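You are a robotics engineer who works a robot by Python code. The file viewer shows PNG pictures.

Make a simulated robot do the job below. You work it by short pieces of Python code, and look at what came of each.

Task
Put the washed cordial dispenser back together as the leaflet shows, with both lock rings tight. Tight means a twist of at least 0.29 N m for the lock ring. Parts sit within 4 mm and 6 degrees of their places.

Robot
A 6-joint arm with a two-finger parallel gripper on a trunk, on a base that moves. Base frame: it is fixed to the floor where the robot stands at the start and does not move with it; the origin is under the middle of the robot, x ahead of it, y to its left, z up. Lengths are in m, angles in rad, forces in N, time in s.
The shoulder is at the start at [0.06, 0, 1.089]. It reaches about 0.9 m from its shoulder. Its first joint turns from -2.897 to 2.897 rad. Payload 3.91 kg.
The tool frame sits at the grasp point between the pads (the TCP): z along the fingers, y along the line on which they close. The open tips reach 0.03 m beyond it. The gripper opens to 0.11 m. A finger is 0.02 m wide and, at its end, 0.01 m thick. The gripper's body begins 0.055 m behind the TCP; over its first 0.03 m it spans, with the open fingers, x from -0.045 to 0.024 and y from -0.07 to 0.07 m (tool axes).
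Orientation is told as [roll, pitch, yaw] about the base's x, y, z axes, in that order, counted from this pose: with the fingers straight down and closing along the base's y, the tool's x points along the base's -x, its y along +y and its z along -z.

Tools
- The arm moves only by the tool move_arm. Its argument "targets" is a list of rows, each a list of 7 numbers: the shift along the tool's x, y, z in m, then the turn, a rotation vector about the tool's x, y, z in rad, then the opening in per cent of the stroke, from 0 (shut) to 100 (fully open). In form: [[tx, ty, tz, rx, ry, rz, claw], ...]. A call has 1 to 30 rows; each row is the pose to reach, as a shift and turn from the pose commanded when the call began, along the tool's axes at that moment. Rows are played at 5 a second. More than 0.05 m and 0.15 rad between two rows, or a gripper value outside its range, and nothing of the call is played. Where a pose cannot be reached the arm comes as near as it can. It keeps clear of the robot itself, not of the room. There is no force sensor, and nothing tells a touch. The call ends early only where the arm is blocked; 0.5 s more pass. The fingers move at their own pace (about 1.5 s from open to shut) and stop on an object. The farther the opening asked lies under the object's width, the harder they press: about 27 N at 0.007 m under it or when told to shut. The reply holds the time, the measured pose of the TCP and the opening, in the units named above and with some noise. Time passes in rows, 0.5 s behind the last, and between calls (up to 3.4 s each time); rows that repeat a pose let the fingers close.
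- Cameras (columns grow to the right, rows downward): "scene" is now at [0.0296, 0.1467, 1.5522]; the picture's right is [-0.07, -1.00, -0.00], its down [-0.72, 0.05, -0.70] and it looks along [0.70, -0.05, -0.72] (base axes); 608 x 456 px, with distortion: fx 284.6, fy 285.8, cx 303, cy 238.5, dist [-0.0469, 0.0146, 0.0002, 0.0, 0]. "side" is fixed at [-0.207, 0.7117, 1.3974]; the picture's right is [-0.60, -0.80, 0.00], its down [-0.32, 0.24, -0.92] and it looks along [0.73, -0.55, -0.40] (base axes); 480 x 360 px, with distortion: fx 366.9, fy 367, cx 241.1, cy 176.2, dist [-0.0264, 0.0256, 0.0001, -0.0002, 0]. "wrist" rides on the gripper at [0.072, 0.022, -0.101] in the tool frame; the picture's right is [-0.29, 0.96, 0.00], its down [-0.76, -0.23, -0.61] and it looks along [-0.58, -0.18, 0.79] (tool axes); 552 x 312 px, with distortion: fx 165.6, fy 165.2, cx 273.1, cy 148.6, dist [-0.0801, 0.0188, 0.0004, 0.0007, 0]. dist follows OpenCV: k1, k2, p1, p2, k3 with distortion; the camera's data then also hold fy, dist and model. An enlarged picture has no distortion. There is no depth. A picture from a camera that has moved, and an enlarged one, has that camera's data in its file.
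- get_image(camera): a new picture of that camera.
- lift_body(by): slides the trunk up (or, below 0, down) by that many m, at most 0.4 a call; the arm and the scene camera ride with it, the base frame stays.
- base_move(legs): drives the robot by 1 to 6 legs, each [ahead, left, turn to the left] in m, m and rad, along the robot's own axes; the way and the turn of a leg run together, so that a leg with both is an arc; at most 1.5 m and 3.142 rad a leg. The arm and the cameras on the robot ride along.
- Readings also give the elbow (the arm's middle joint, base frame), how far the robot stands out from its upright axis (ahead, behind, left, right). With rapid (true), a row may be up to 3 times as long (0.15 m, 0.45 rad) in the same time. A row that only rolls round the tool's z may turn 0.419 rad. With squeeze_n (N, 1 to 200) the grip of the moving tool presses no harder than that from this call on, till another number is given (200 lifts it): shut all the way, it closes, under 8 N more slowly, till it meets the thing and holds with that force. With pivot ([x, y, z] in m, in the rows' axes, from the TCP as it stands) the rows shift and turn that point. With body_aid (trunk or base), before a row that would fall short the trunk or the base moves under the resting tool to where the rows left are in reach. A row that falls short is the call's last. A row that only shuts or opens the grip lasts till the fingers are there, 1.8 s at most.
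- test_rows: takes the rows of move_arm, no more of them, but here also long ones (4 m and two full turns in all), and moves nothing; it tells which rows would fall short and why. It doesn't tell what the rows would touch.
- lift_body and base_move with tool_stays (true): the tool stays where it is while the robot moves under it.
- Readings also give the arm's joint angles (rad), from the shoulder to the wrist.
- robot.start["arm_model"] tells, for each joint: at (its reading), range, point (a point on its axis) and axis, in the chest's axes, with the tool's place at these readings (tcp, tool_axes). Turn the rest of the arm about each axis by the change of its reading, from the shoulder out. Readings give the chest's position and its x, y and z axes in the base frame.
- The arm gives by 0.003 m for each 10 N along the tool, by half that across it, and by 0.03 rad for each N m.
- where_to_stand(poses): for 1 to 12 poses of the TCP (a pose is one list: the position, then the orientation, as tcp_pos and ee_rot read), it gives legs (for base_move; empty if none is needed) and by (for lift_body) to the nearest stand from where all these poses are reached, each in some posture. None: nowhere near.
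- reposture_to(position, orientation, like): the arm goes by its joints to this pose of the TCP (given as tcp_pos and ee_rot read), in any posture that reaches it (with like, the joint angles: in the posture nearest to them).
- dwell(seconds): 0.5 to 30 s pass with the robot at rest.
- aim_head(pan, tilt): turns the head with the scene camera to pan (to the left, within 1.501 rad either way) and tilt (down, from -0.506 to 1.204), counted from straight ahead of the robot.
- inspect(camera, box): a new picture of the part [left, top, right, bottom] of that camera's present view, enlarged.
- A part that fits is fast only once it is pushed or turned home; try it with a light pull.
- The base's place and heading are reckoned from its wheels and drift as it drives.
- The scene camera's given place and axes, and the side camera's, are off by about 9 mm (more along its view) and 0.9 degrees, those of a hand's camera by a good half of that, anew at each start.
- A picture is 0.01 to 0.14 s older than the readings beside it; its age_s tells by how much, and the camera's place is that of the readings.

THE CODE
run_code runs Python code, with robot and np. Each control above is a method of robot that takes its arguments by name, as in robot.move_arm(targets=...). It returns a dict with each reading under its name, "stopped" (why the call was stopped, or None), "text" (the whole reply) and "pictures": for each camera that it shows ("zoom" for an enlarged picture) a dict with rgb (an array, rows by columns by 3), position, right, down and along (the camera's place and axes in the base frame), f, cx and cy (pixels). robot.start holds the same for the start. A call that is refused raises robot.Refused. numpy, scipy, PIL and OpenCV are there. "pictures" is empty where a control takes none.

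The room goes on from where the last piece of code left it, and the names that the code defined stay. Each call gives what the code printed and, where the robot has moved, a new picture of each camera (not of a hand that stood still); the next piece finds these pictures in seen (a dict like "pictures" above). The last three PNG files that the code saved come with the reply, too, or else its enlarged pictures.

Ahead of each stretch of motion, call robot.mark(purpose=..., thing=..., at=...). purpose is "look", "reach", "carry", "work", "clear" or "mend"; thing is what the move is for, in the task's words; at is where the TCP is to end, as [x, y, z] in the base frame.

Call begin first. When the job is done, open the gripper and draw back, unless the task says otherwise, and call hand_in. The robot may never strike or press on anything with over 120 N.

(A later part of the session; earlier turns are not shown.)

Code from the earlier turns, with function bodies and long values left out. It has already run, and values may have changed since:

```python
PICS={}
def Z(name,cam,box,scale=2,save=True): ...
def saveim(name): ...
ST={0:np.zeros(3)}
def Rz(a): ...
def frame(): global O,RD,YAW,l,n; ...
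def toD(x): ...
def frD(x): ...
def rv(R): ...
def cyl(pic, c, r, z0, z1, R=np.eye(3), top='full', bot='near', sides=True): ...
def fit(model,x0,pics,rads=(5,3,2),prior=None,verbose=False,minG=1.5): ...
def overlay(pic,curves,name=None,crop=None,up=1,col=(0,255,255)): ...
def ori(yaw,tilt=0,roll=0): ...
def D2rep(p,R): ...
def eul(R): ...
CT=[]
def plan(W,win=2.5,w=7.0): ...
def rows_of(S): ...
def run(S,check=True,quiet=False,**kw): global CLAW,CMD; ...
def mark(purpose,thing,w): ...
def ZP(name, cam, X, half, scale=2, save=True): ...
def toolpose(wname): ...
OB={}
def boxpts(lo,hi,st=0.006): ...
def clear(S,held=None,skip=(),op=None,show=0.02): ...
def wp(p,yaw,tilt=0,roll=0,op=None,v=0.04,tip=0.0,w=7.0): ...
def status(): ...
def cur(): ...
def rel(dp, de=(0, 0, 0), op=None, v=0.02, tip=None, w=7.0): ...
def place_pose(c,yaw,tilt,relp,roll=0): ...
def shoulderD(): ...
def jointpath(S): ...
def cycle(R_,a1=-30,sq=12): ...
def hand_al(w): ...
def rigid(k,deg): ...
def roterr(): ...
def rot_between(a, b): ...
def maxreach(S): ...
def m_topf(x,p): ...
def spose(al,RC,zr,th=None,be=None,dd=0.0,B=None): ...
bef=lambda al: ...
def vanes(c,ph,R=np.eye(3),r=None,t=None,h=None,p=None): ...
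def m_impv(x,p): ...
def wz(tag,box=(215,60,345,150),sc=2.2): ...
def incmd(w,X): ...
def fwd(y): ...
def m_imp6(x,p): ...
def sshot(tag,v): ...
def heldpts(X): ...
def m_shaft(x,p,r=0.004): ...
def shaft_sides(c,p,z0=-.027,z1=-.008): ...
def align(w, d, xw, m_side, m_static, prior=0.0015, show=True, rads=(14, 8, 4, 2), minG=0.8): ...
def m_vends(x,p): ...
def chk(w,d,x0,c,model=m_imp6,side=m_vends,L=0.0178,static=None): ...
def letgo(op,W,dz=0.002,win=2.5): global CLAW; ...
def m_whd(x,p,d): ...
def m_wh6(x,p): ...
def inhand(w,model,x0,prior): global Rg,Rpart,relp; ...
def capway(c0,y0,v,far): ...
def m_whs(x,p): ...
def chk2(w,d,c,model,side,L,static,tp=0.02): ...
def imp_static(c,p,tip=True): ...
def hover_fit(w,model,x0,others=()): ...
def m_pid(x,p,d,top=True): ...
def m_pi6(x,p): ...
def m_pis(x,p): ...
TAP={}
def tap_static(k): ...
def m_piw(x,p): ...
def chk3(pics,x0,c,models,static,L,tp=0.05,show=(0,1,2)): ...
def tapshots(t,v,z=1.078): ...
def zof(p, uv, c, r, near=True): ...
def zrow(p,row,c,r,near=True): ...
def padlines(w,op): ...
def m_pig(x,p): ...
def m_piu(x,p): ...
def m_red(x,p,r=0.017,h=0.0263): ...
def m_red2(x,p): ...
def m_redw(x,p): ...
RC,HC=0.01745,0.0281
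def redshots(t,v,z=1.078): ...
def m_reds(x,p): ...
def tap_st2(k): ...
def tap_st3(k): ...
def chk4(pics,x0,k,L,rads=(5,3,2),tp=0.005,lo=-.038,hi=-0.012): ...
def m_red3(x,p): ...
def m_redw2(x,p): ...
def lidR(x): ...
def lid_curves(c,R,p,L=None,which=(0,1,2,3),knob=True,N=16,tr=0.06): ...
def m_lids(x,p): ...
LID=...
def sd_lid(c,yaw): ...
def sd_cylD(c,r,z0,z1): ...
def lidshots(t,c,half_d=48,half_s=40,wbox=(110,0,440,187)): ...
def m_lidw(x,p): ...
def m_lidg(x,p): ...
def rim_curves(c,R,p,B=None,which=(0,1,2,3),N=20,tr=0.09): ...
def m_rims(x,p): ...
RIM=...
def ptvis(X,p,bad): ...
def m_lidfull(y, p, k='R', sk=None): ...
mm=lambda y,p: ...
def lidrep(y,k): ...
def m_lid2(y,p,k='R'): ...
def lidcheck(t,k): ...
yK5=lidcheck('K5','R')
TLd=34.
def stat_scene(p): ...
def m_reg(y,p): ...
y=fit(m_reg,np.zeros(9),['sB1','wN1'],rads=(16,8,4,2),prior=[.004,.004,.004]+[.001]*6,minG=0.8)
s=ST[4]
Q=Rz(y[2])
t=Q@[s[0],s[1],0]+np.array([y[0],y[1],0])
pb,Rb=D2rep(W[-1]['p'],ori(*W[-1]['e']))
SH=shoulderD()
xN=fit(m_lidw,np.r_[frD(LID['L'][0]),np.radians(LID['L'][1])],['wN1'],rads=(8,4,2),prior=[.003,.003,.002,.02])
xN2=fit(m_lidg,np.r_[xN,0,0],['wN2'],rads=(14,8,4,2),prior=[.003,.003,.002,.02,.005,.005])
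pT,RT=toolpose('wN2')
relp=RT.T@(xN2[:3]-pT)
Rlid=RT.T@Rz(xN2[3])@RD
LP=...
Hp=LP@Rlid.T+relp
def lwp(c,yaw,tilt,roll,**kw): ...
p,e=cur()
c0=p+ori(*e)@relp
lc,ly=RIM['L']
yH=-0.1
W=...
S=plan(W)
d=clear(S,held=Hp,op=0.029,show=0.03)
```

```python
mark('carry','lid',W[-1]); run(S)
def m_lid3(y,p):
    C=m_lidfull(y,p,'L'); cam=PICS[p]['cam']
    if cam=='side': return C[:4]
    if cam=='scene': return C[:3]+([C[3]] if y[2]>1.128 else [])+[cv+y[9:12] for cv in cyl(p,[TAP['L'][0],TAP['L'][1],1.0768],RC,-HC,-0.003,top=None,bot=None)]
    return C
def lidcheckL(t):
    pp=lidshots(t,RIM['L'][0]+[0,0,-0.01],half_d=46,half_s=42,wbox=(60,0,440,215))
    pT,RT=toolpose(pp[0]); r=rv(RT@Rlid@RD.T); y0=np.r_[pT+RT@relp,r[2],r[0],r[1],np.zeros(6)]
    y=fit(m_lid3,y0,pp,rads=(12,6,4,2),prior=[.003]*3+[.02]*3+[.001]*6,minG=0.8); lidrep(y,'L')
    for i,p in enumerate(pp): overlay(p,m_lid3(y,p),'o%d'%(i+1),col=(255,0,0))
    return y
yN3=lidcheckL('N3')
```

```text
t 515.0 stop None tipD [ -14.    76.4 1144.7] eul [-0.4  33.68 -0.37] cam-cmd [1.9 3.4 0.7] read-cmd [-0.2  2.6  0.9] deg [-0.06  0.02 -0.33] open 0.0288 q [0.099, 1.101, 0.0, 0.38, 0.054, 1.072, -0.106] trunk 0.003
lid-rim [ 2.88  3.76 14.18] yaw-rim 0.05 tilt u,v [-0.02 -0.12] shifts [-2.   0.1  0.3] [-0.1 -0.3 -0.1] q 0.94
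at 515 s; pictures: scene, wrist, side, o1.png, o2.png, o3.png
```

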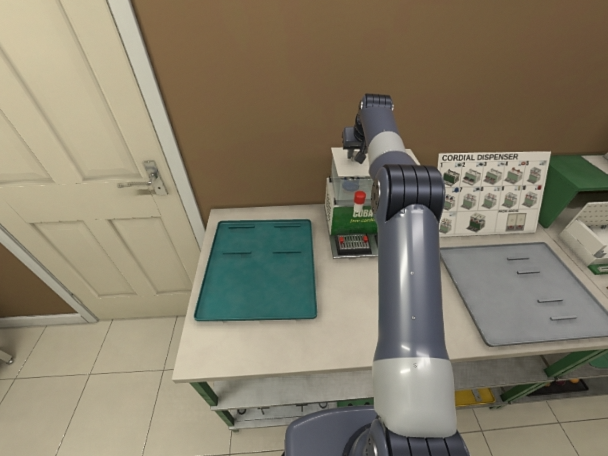

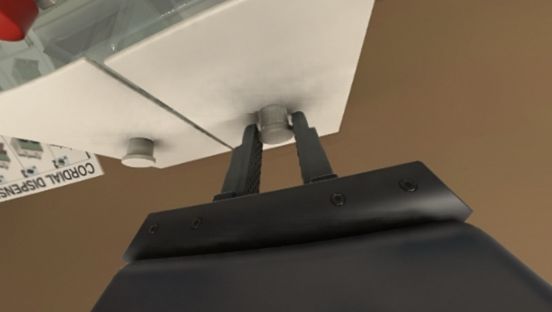

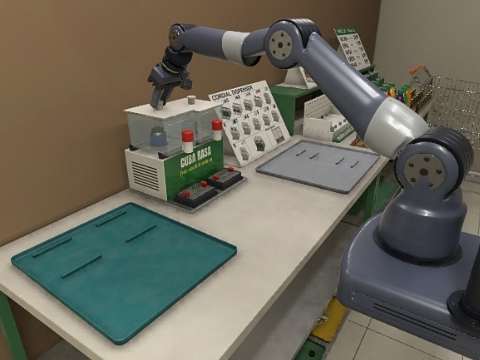

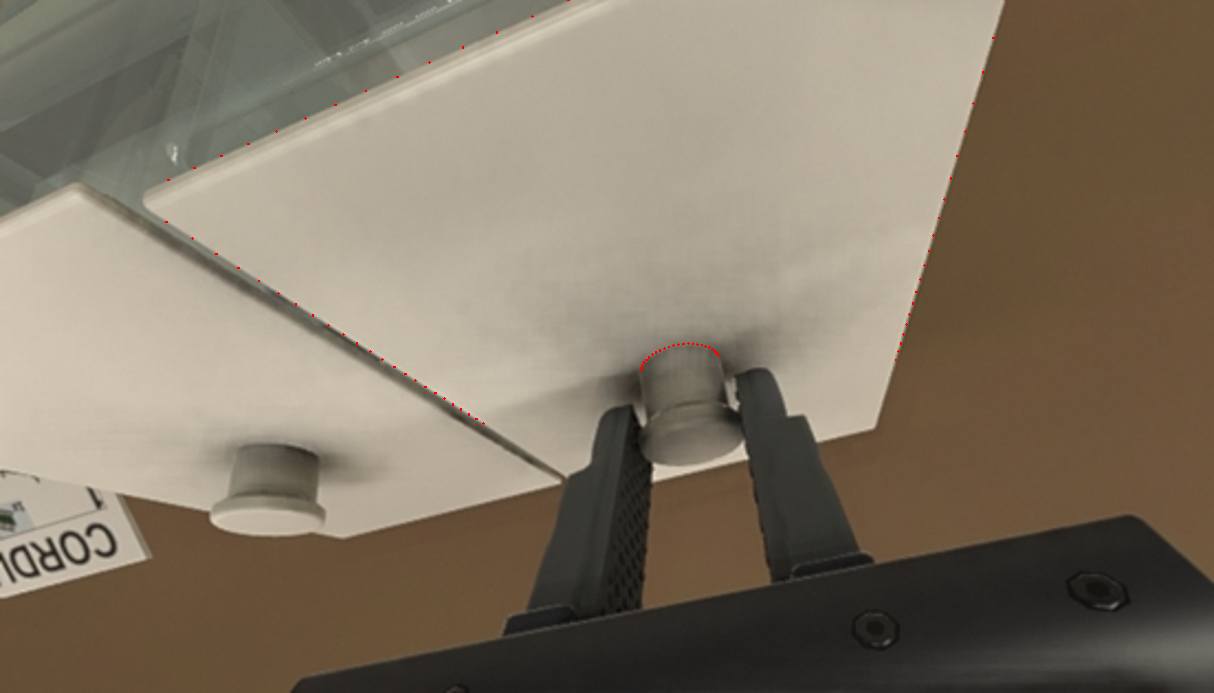

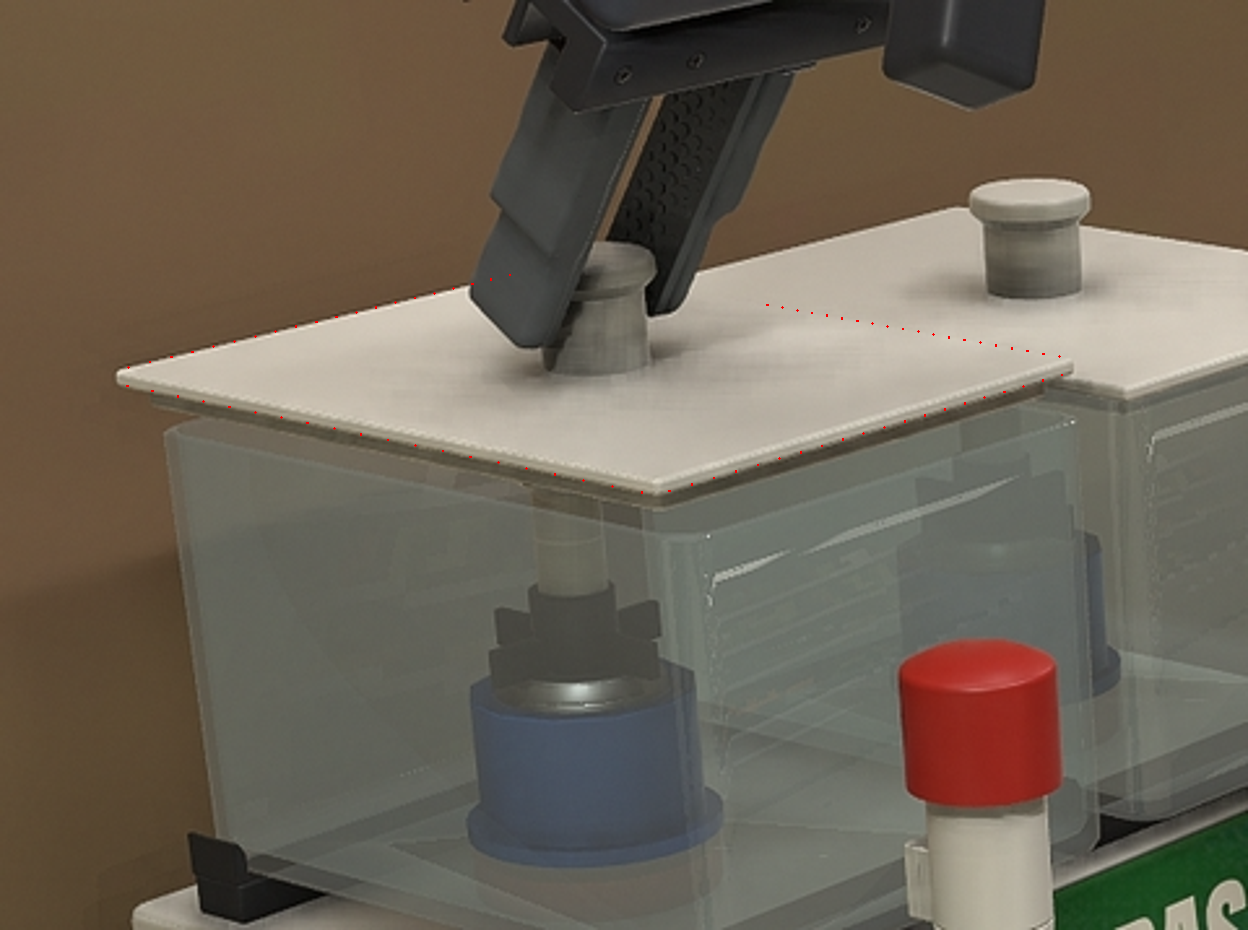

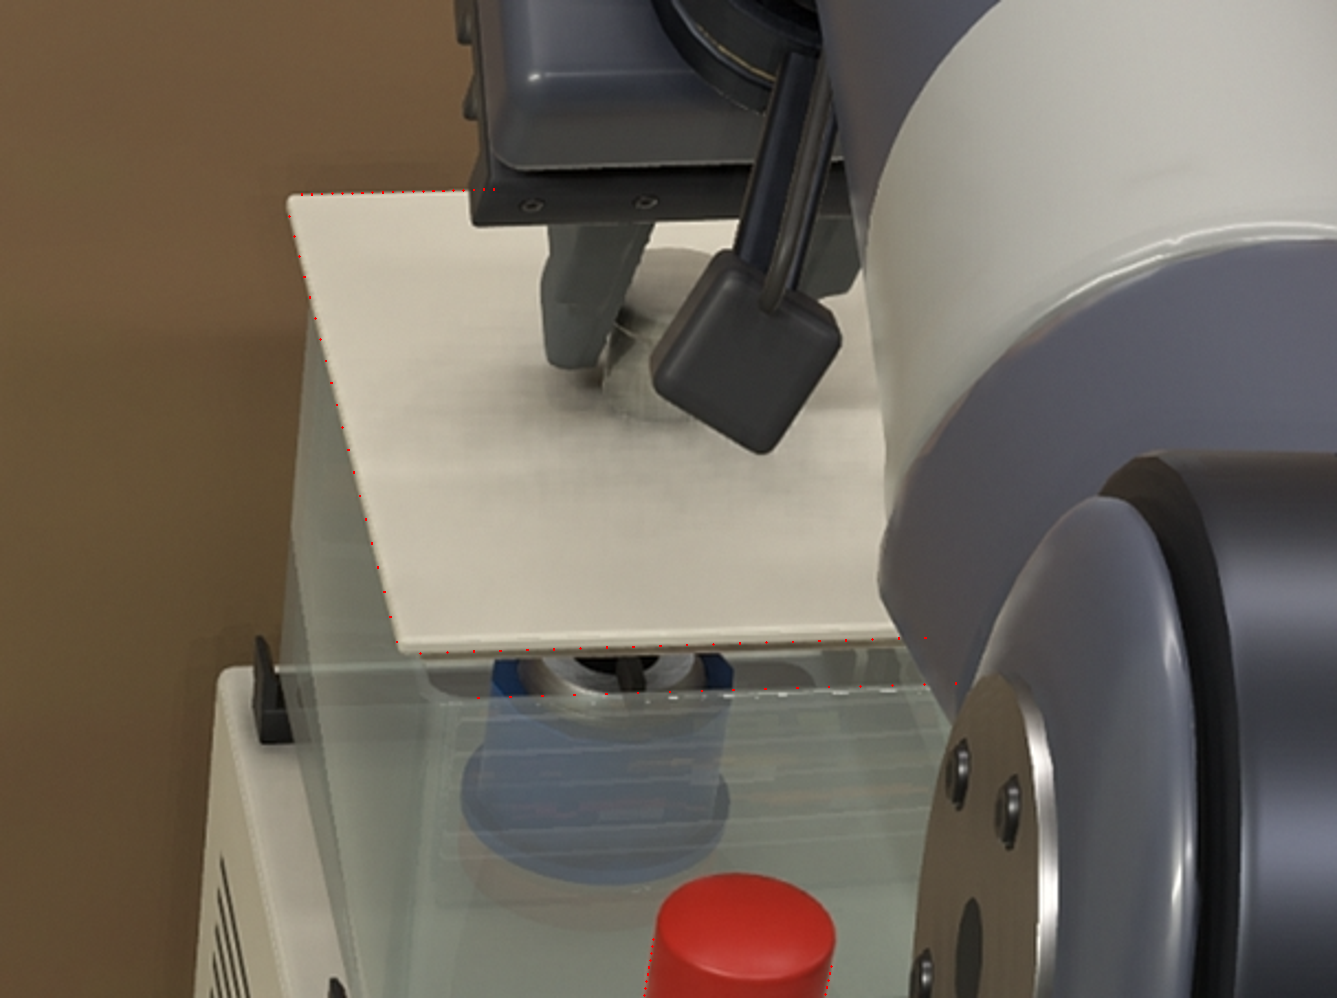

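```python
W=[rel((-1.5,-3.4,-3.6),v=0.003)]
S=plan(W,win=1.5); mark('carry','lid',W[-1]); run(S)
yN4=lidcheckL('N4')
```

```text
t 516.1 stop None tipD [ -15.2   72.5 1142.1] eul [-0.32 33.75 -0.39] cam-cmd [2.2 2.9 1.6] read-cmd [ 2.2  4.1 -0. ] deg [-0.07 -0.05 -0.27] open 0.0288 q [0.105, 1.101, 0.0, 0.393, 0.058, 1.061, -0.112] trunk 0.003
Traceback (most recent call last):
  File "code221", line 3, in <module>
    yN4=lidcheckL('N4')
  File "code220", line 10, in lidcheckL
    y=fit(m_lid3,y0,pp,rads=(12,6,4,2),prior=[.003]*3+[.02]*3+[.001]*6,minG=0.8); lidrep(y,'L')
  File "code20", line 47, in fit
    sol=least_squares(res,x,loss='cauchy',f_scale=0.7,x_scale=0.001,diff_step=None); x=sol.x
  File "code20", line 44, in res
    r.append(G*np.sum((uv-U)*Nn,1))
                       ~~^~
ValueError: operands could not be broadcast together with shapes (84,2) (100,2)
at 516 s; pictures: scene, wrist, side, 1353_zoom.png, 1355_zoom.png, 1357_zoom.png
```

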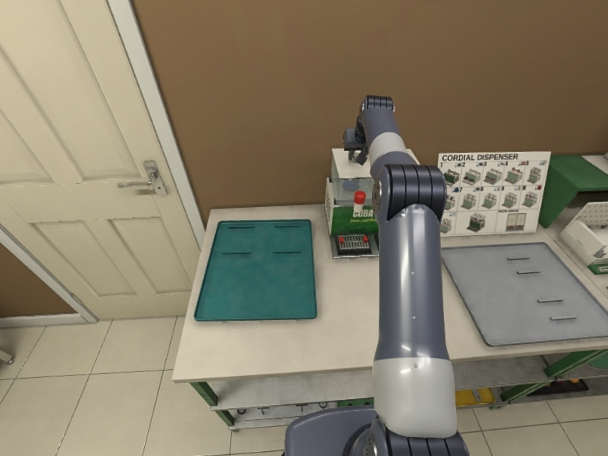

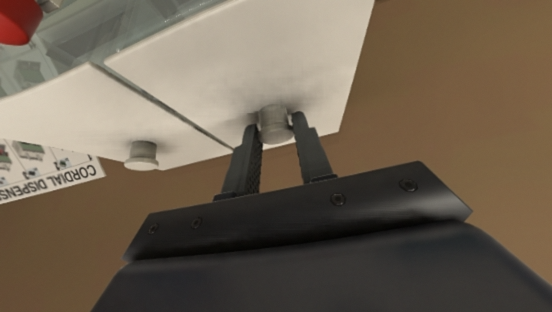

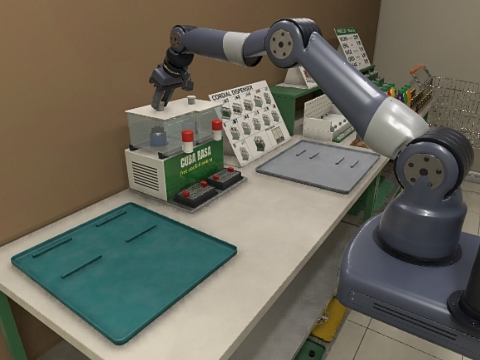

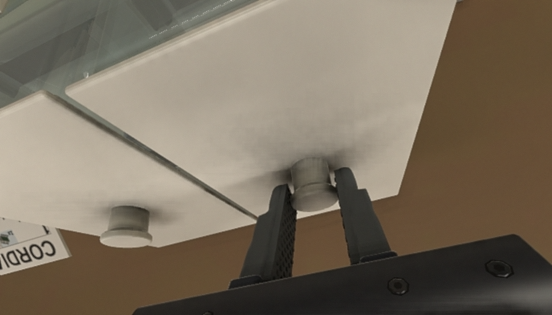

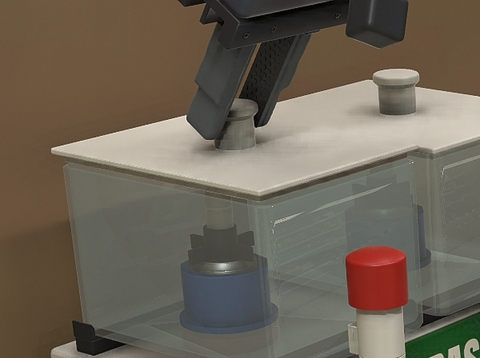

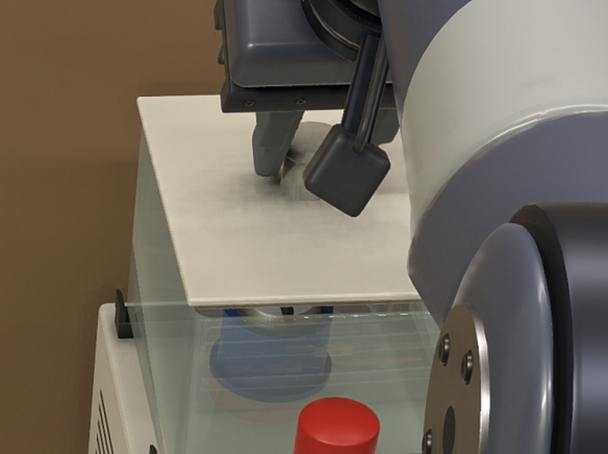

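```python
USE_RIM=True
def m_lid3(y,p):
    C=m_lidfull(y,p,'L'); cam=PICS[p]['cam']
    if cam=='side': return C[:4]
    if cam=='scene': return C[:3]+([C[3]] if USE_RIM else [])+[cv+y[9:12] for cv in cyl(p,[TAP['L'][0],TAP['L'][1],1.0768],RC,-HC,-0.003,top=None,bot=None)]
    return C
yN4=lidcheckL('N4')
```

```text
lid-rim [ 2.02  0.54 10.33] yaw-rim 0.06 tilt u,v [ 0.06 -0.13] shifts [-2.2 -0.7  1.4] [-0.  -0.4 -0.2] q 0.91
at 516 s; pictures: o1.png, o2.png, o3.png
```

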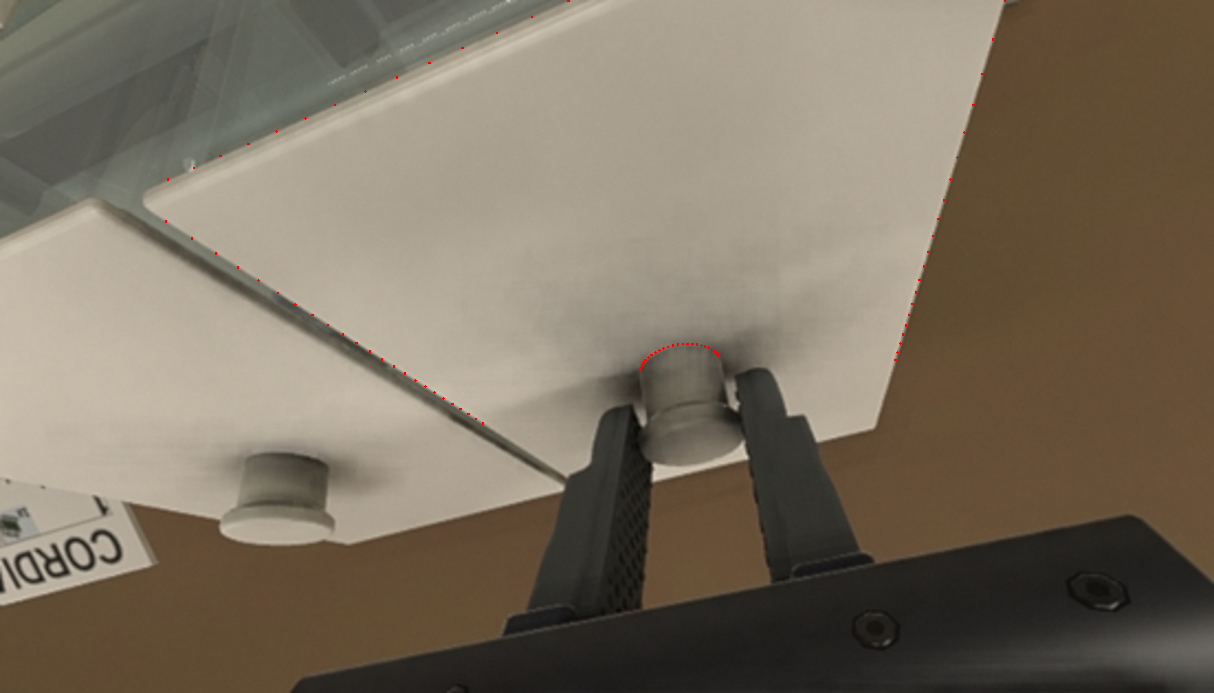

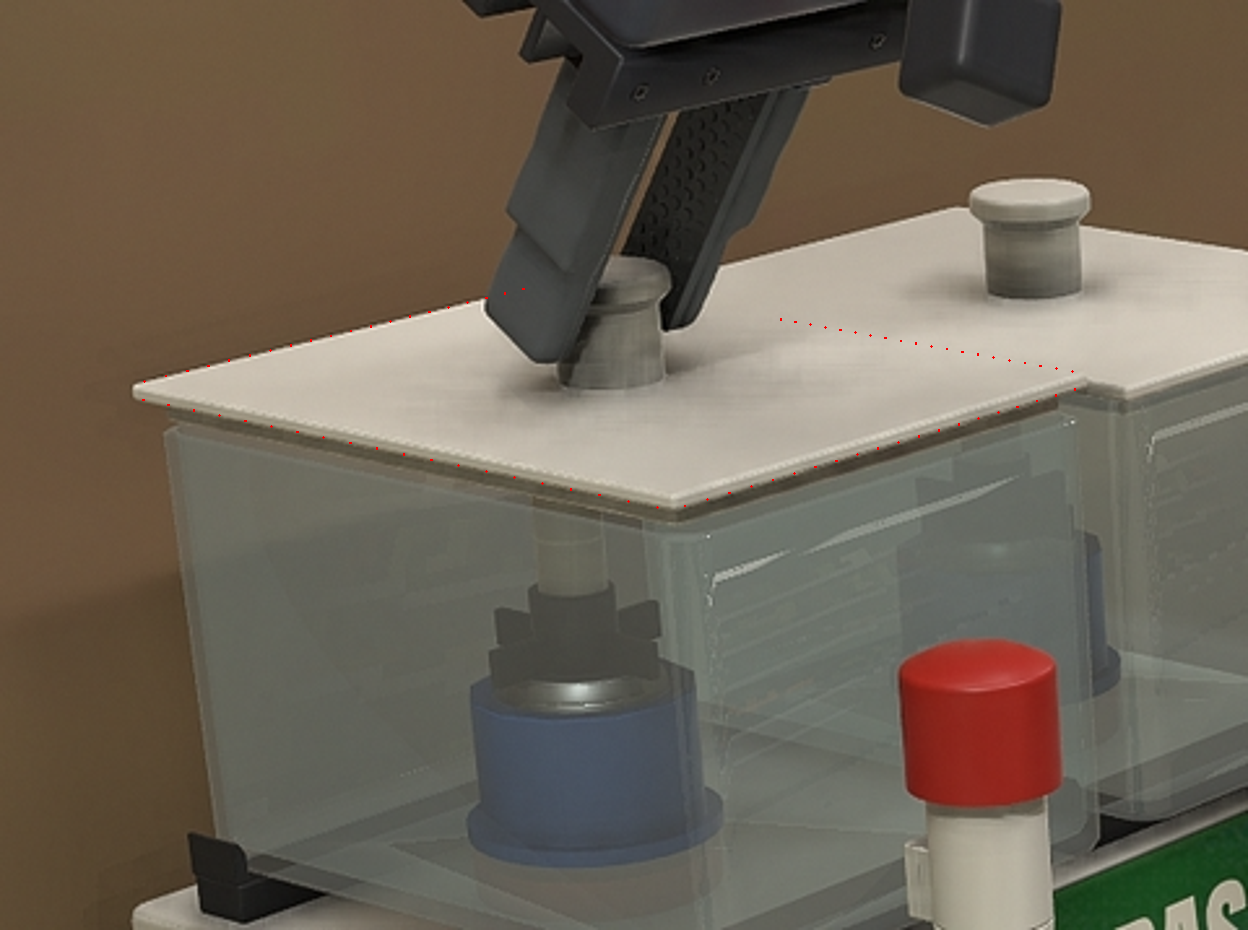

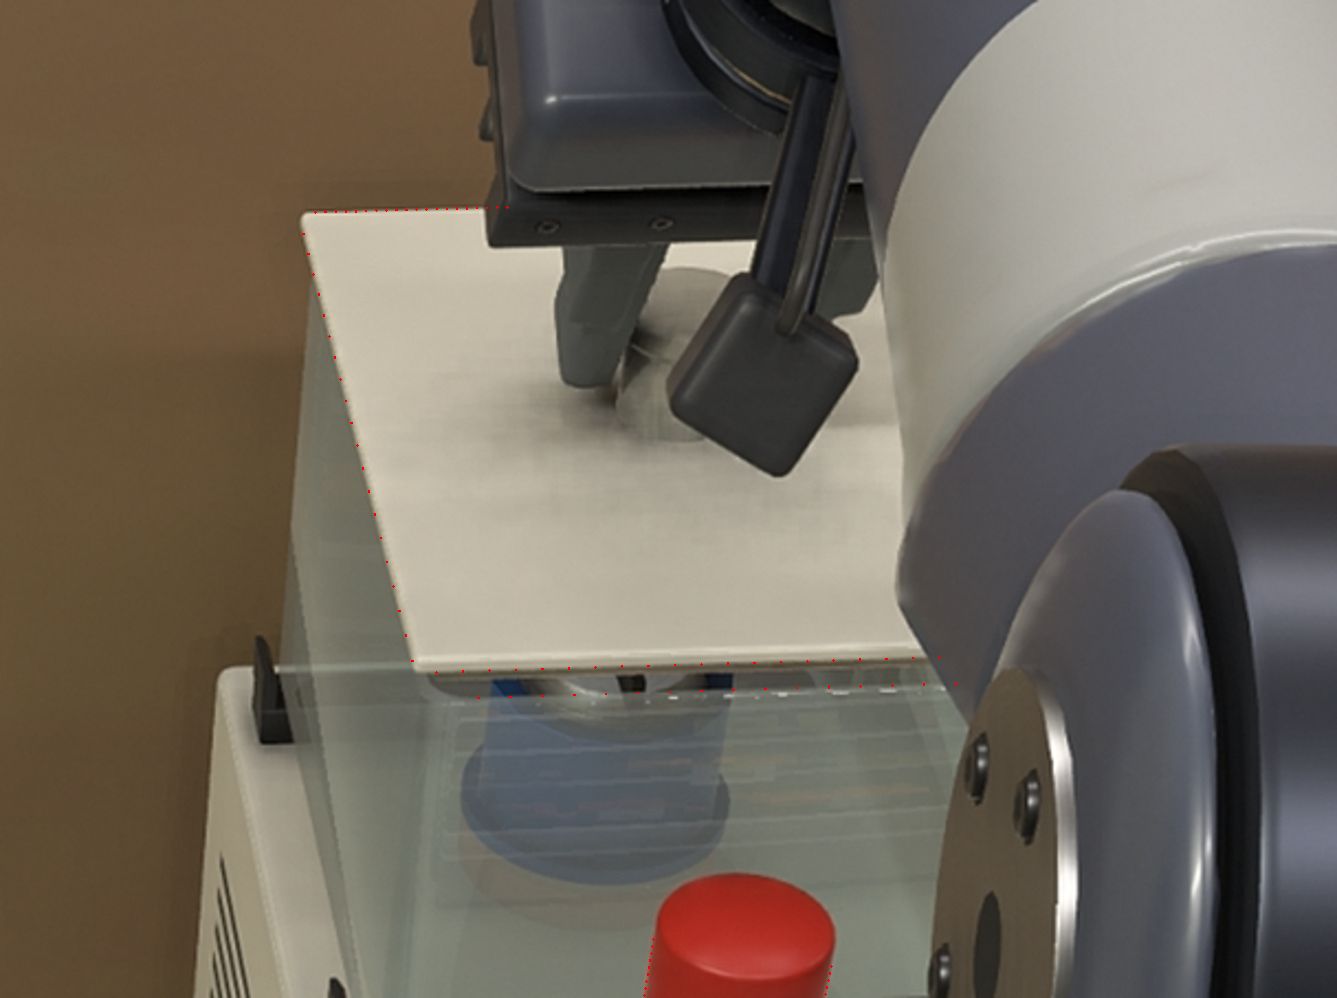

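```python
W=[rel((-0.8,-0.45,-1.0),v=0.0012),rel((-0.8,-0.45,-7.8),v=0.003)]
S=plan(W,win=1.2); mark('carry','lid',W[-1]); run(S)
USE_RIM=False; yN5=lidcheckL('N5')
```

```text
t 517.4 stop None tipD [ -16.3   72.6 1136.2] eul [-0.83 34.06  0.45] cam-cmd [1.7 3.2 3.5] read-cmd [2.  2.9 4. ] deg [ 0.62 -0.36 -0.32] open 0.0288 q [0.108, 1.093, 0.0, 0.422, 0.073, 1.035, -0.117] trunk 0.003
lid-rim [-0.05  0.81  7.22] yaw-rim -0.01 tilt u,v [ 1.46 -0.04] shifts [-1.4 -0.3 -1.1] [ 0.1 -0.5  0.1] q 0.95
at 517 s; pictures: scene, wrist, side, o1.png, o2.png, o3.png
```

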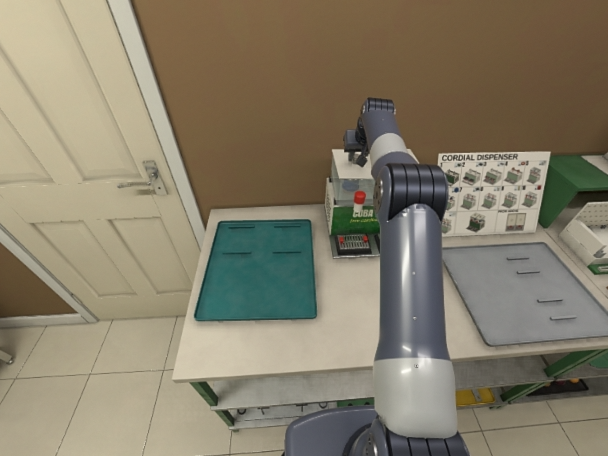

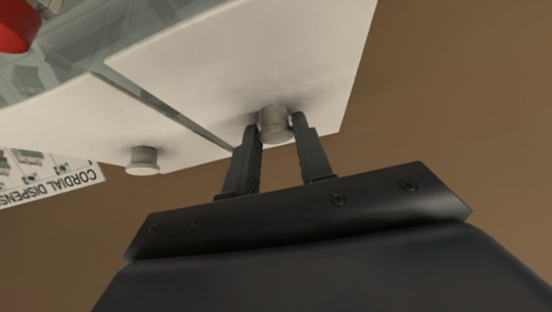

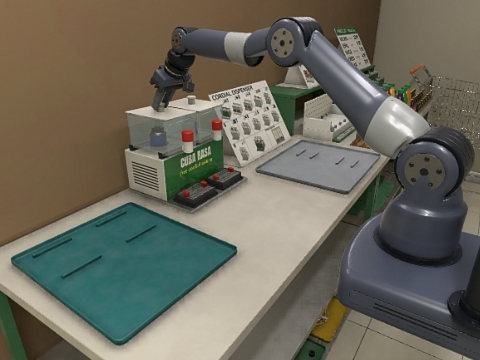

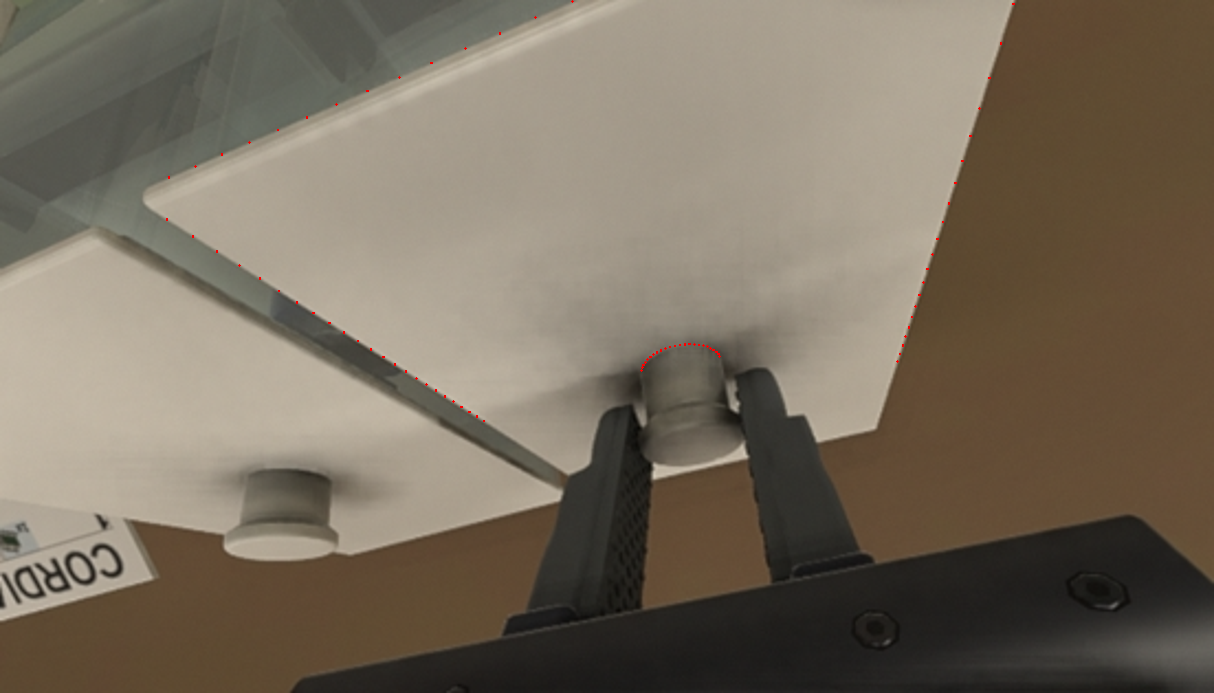

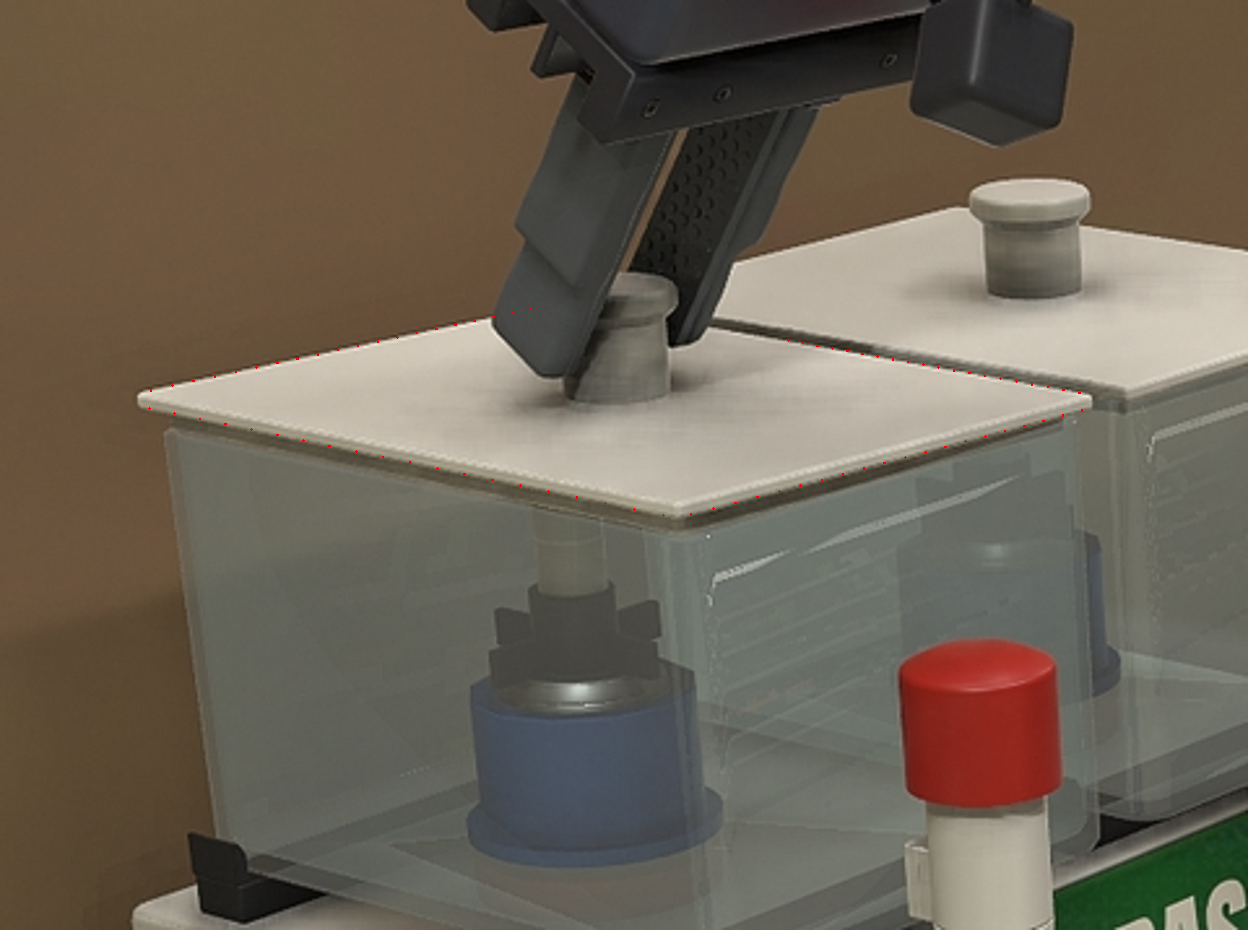

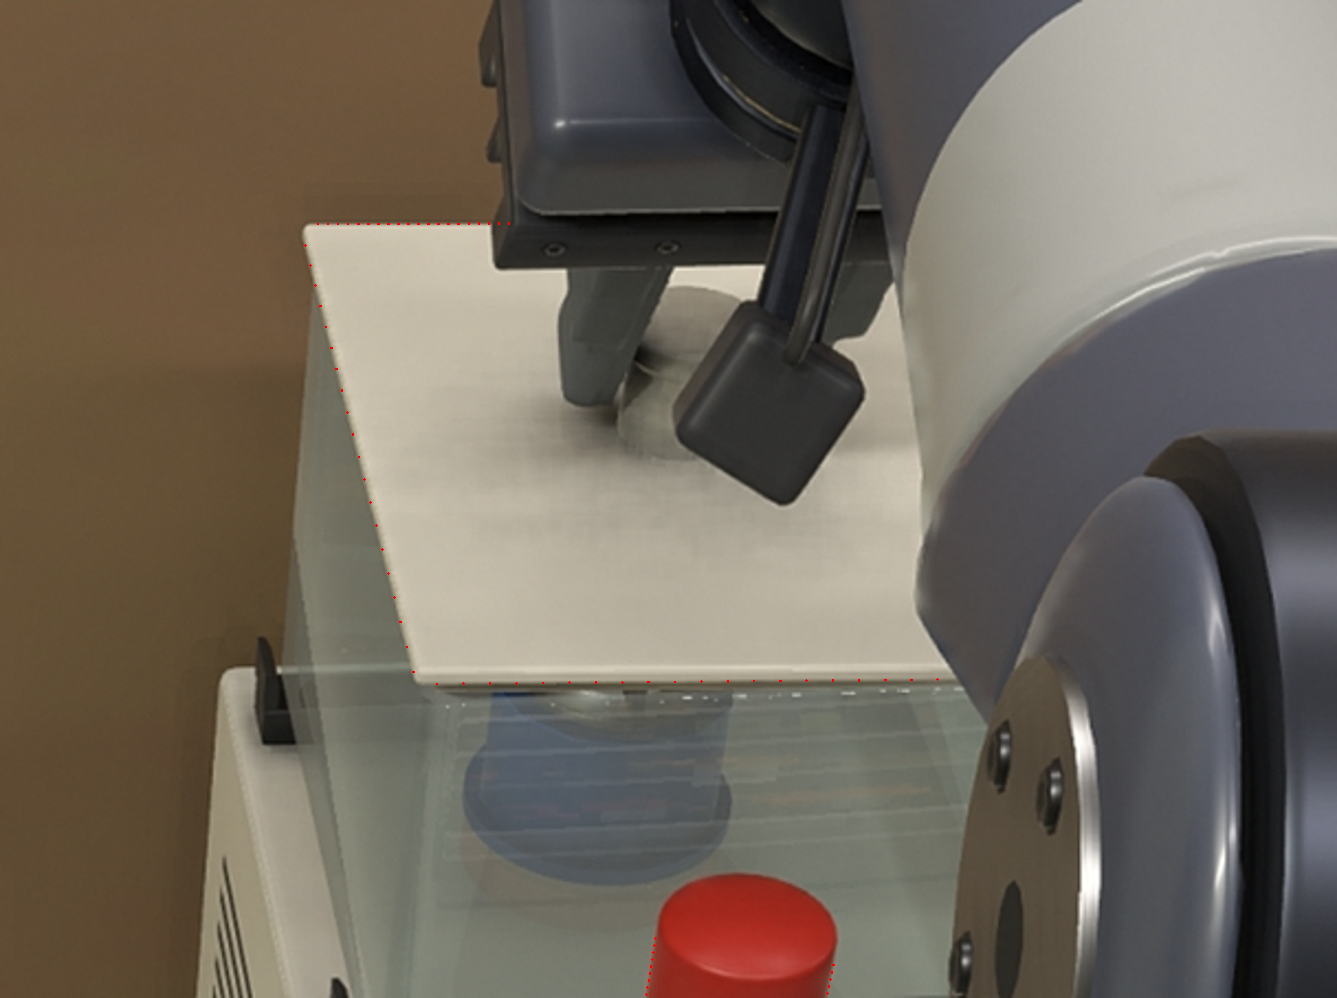

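```python
W=[rel((0.1,-0.2,3.8),v=0.004),rel((0.3,-1.1,3.8),v=0.0006),rel((0.3,-1.1,-0.2),v=0.002)]
S=plan(W,win=1.0); mark('mend','lid',W[-1]); run(S)
yN6=lidcheckL('N6')
```

```text
t 518.8 stop None tipD [ -16.4   72.  1137.3] eul [-0.82 33.9   0.51] cam-cmd [1.4 3.7 4.7] read-cmd [1.4 3.8 4.2] deg [ 0.67 -0.2  -0.27] open 0.0288 q [0.11, 1.093, 0.0, 0.421, 0.073, 1.038, -0.119] trunk 0.003
lid-rim [-0.52  0.78  6.85] yaw-rim 0.05 tilt u,v [ 1.89 -0.03] shifts [-1.  -0.7  0.3] [ 0.2 -0.5  0.1] q 0.98
at 519 s; pictures: scene, wrist, side, o1.png, o2.png, o3.png
```

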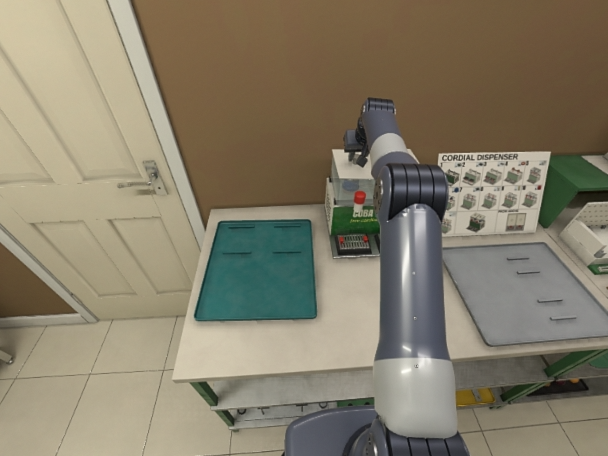

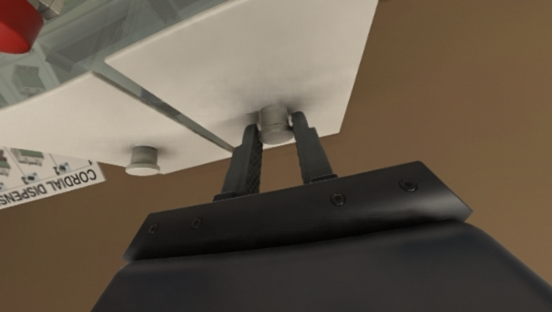

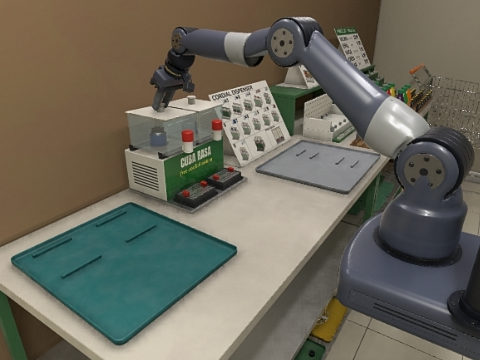

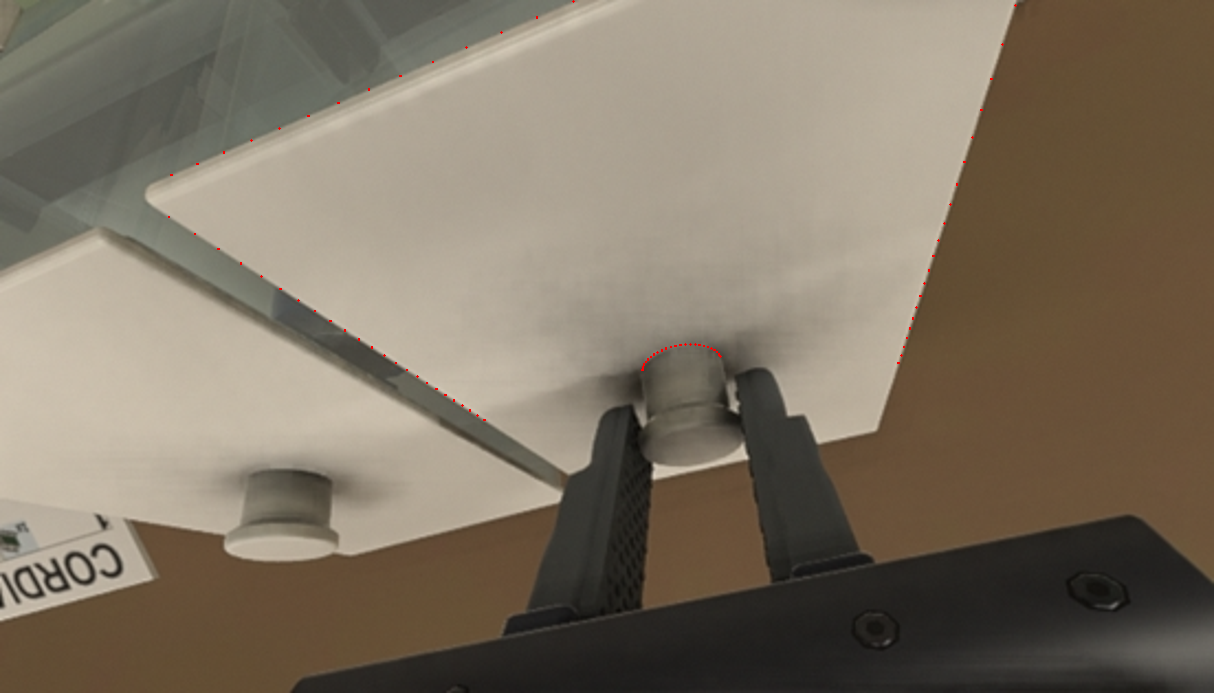

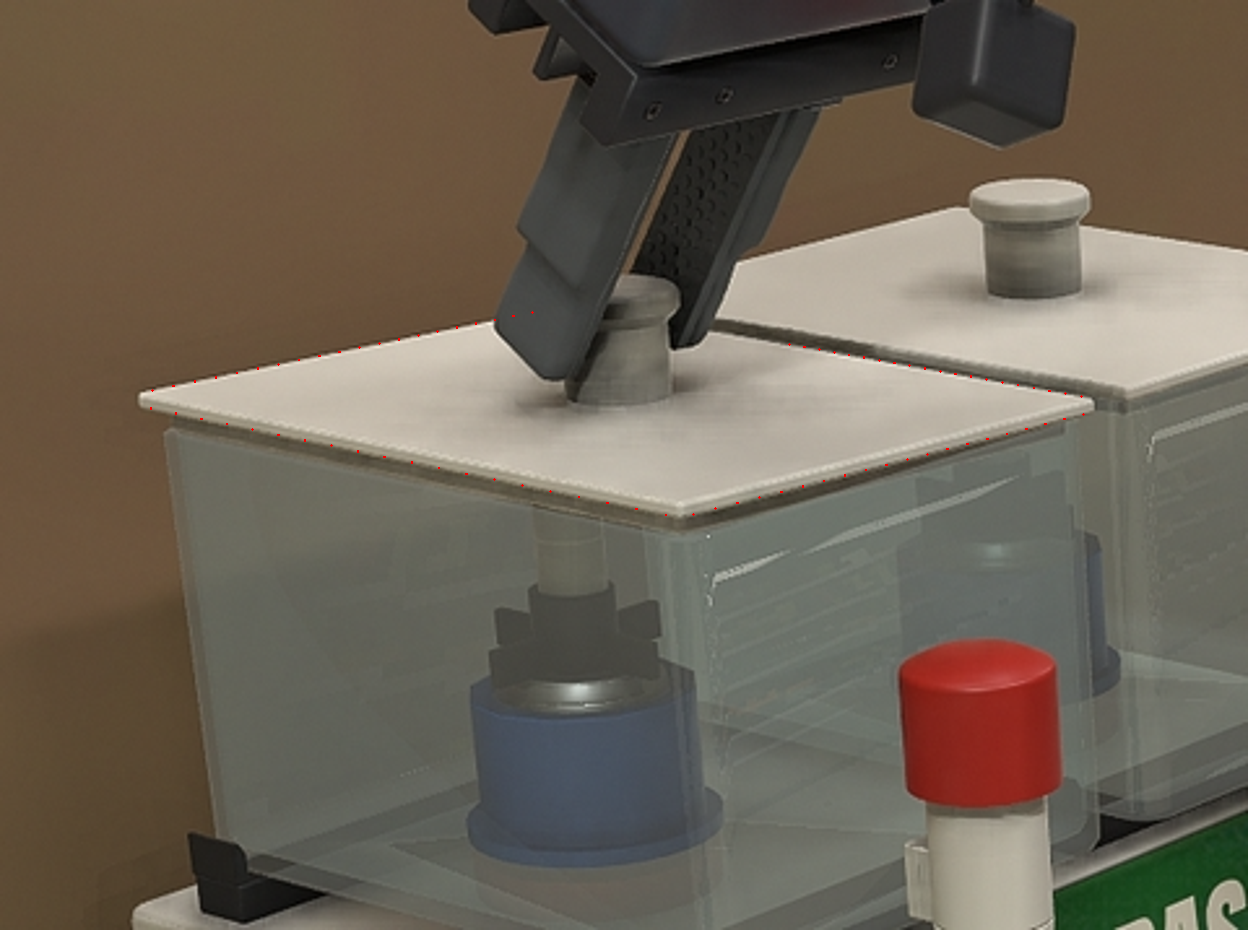

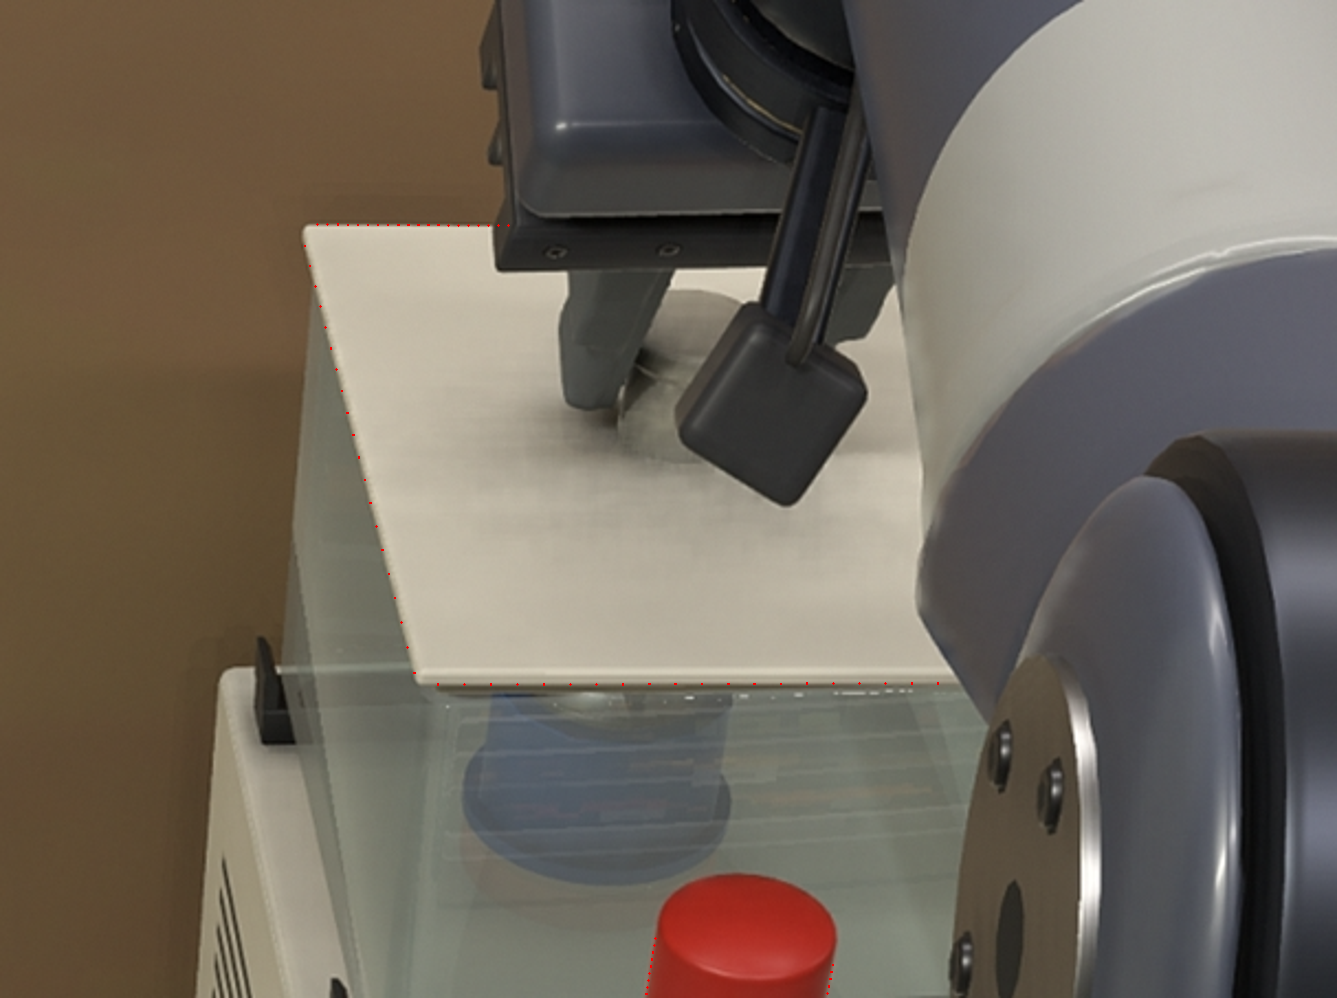

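```python
W=[rel((0.0,0.0,5.9),v=0.004),rel((0.0,-0.35,5.9),v=0.0003),rel((0.0,-0.35,0.0),v=0.0025)]
S=plan(W,win=1.0); mark('mend','lid',W[-1]); run(S)
yN7=lidcheckL('N7')
```

```text
t 520.3 stop None tipD [ -15.5   69.9 1134.9] eul [-0.06 33.93 -0.8 ] cam-cmd [2.3 2.3 2.3] read-cmd [-0.   2.9  4. ] deg [-0.42 -0.23 -0.24] open 0.0288 q [0.106, 1.091, 0.0, 0.429, 0.054, 1.03, -0.117] trunk 0.003
lid-rim [-0.12 -1.15  5.29] yaw-rim 0.11 tilt u,v [ 1.05 -0.03] shifts [-0.5 -1.2 -0.4] [-0.1 -0.4  0. ] q 0.96
at 520 s; pictures: scene, wrist, side, o1.png, o2.png, o3.png
```

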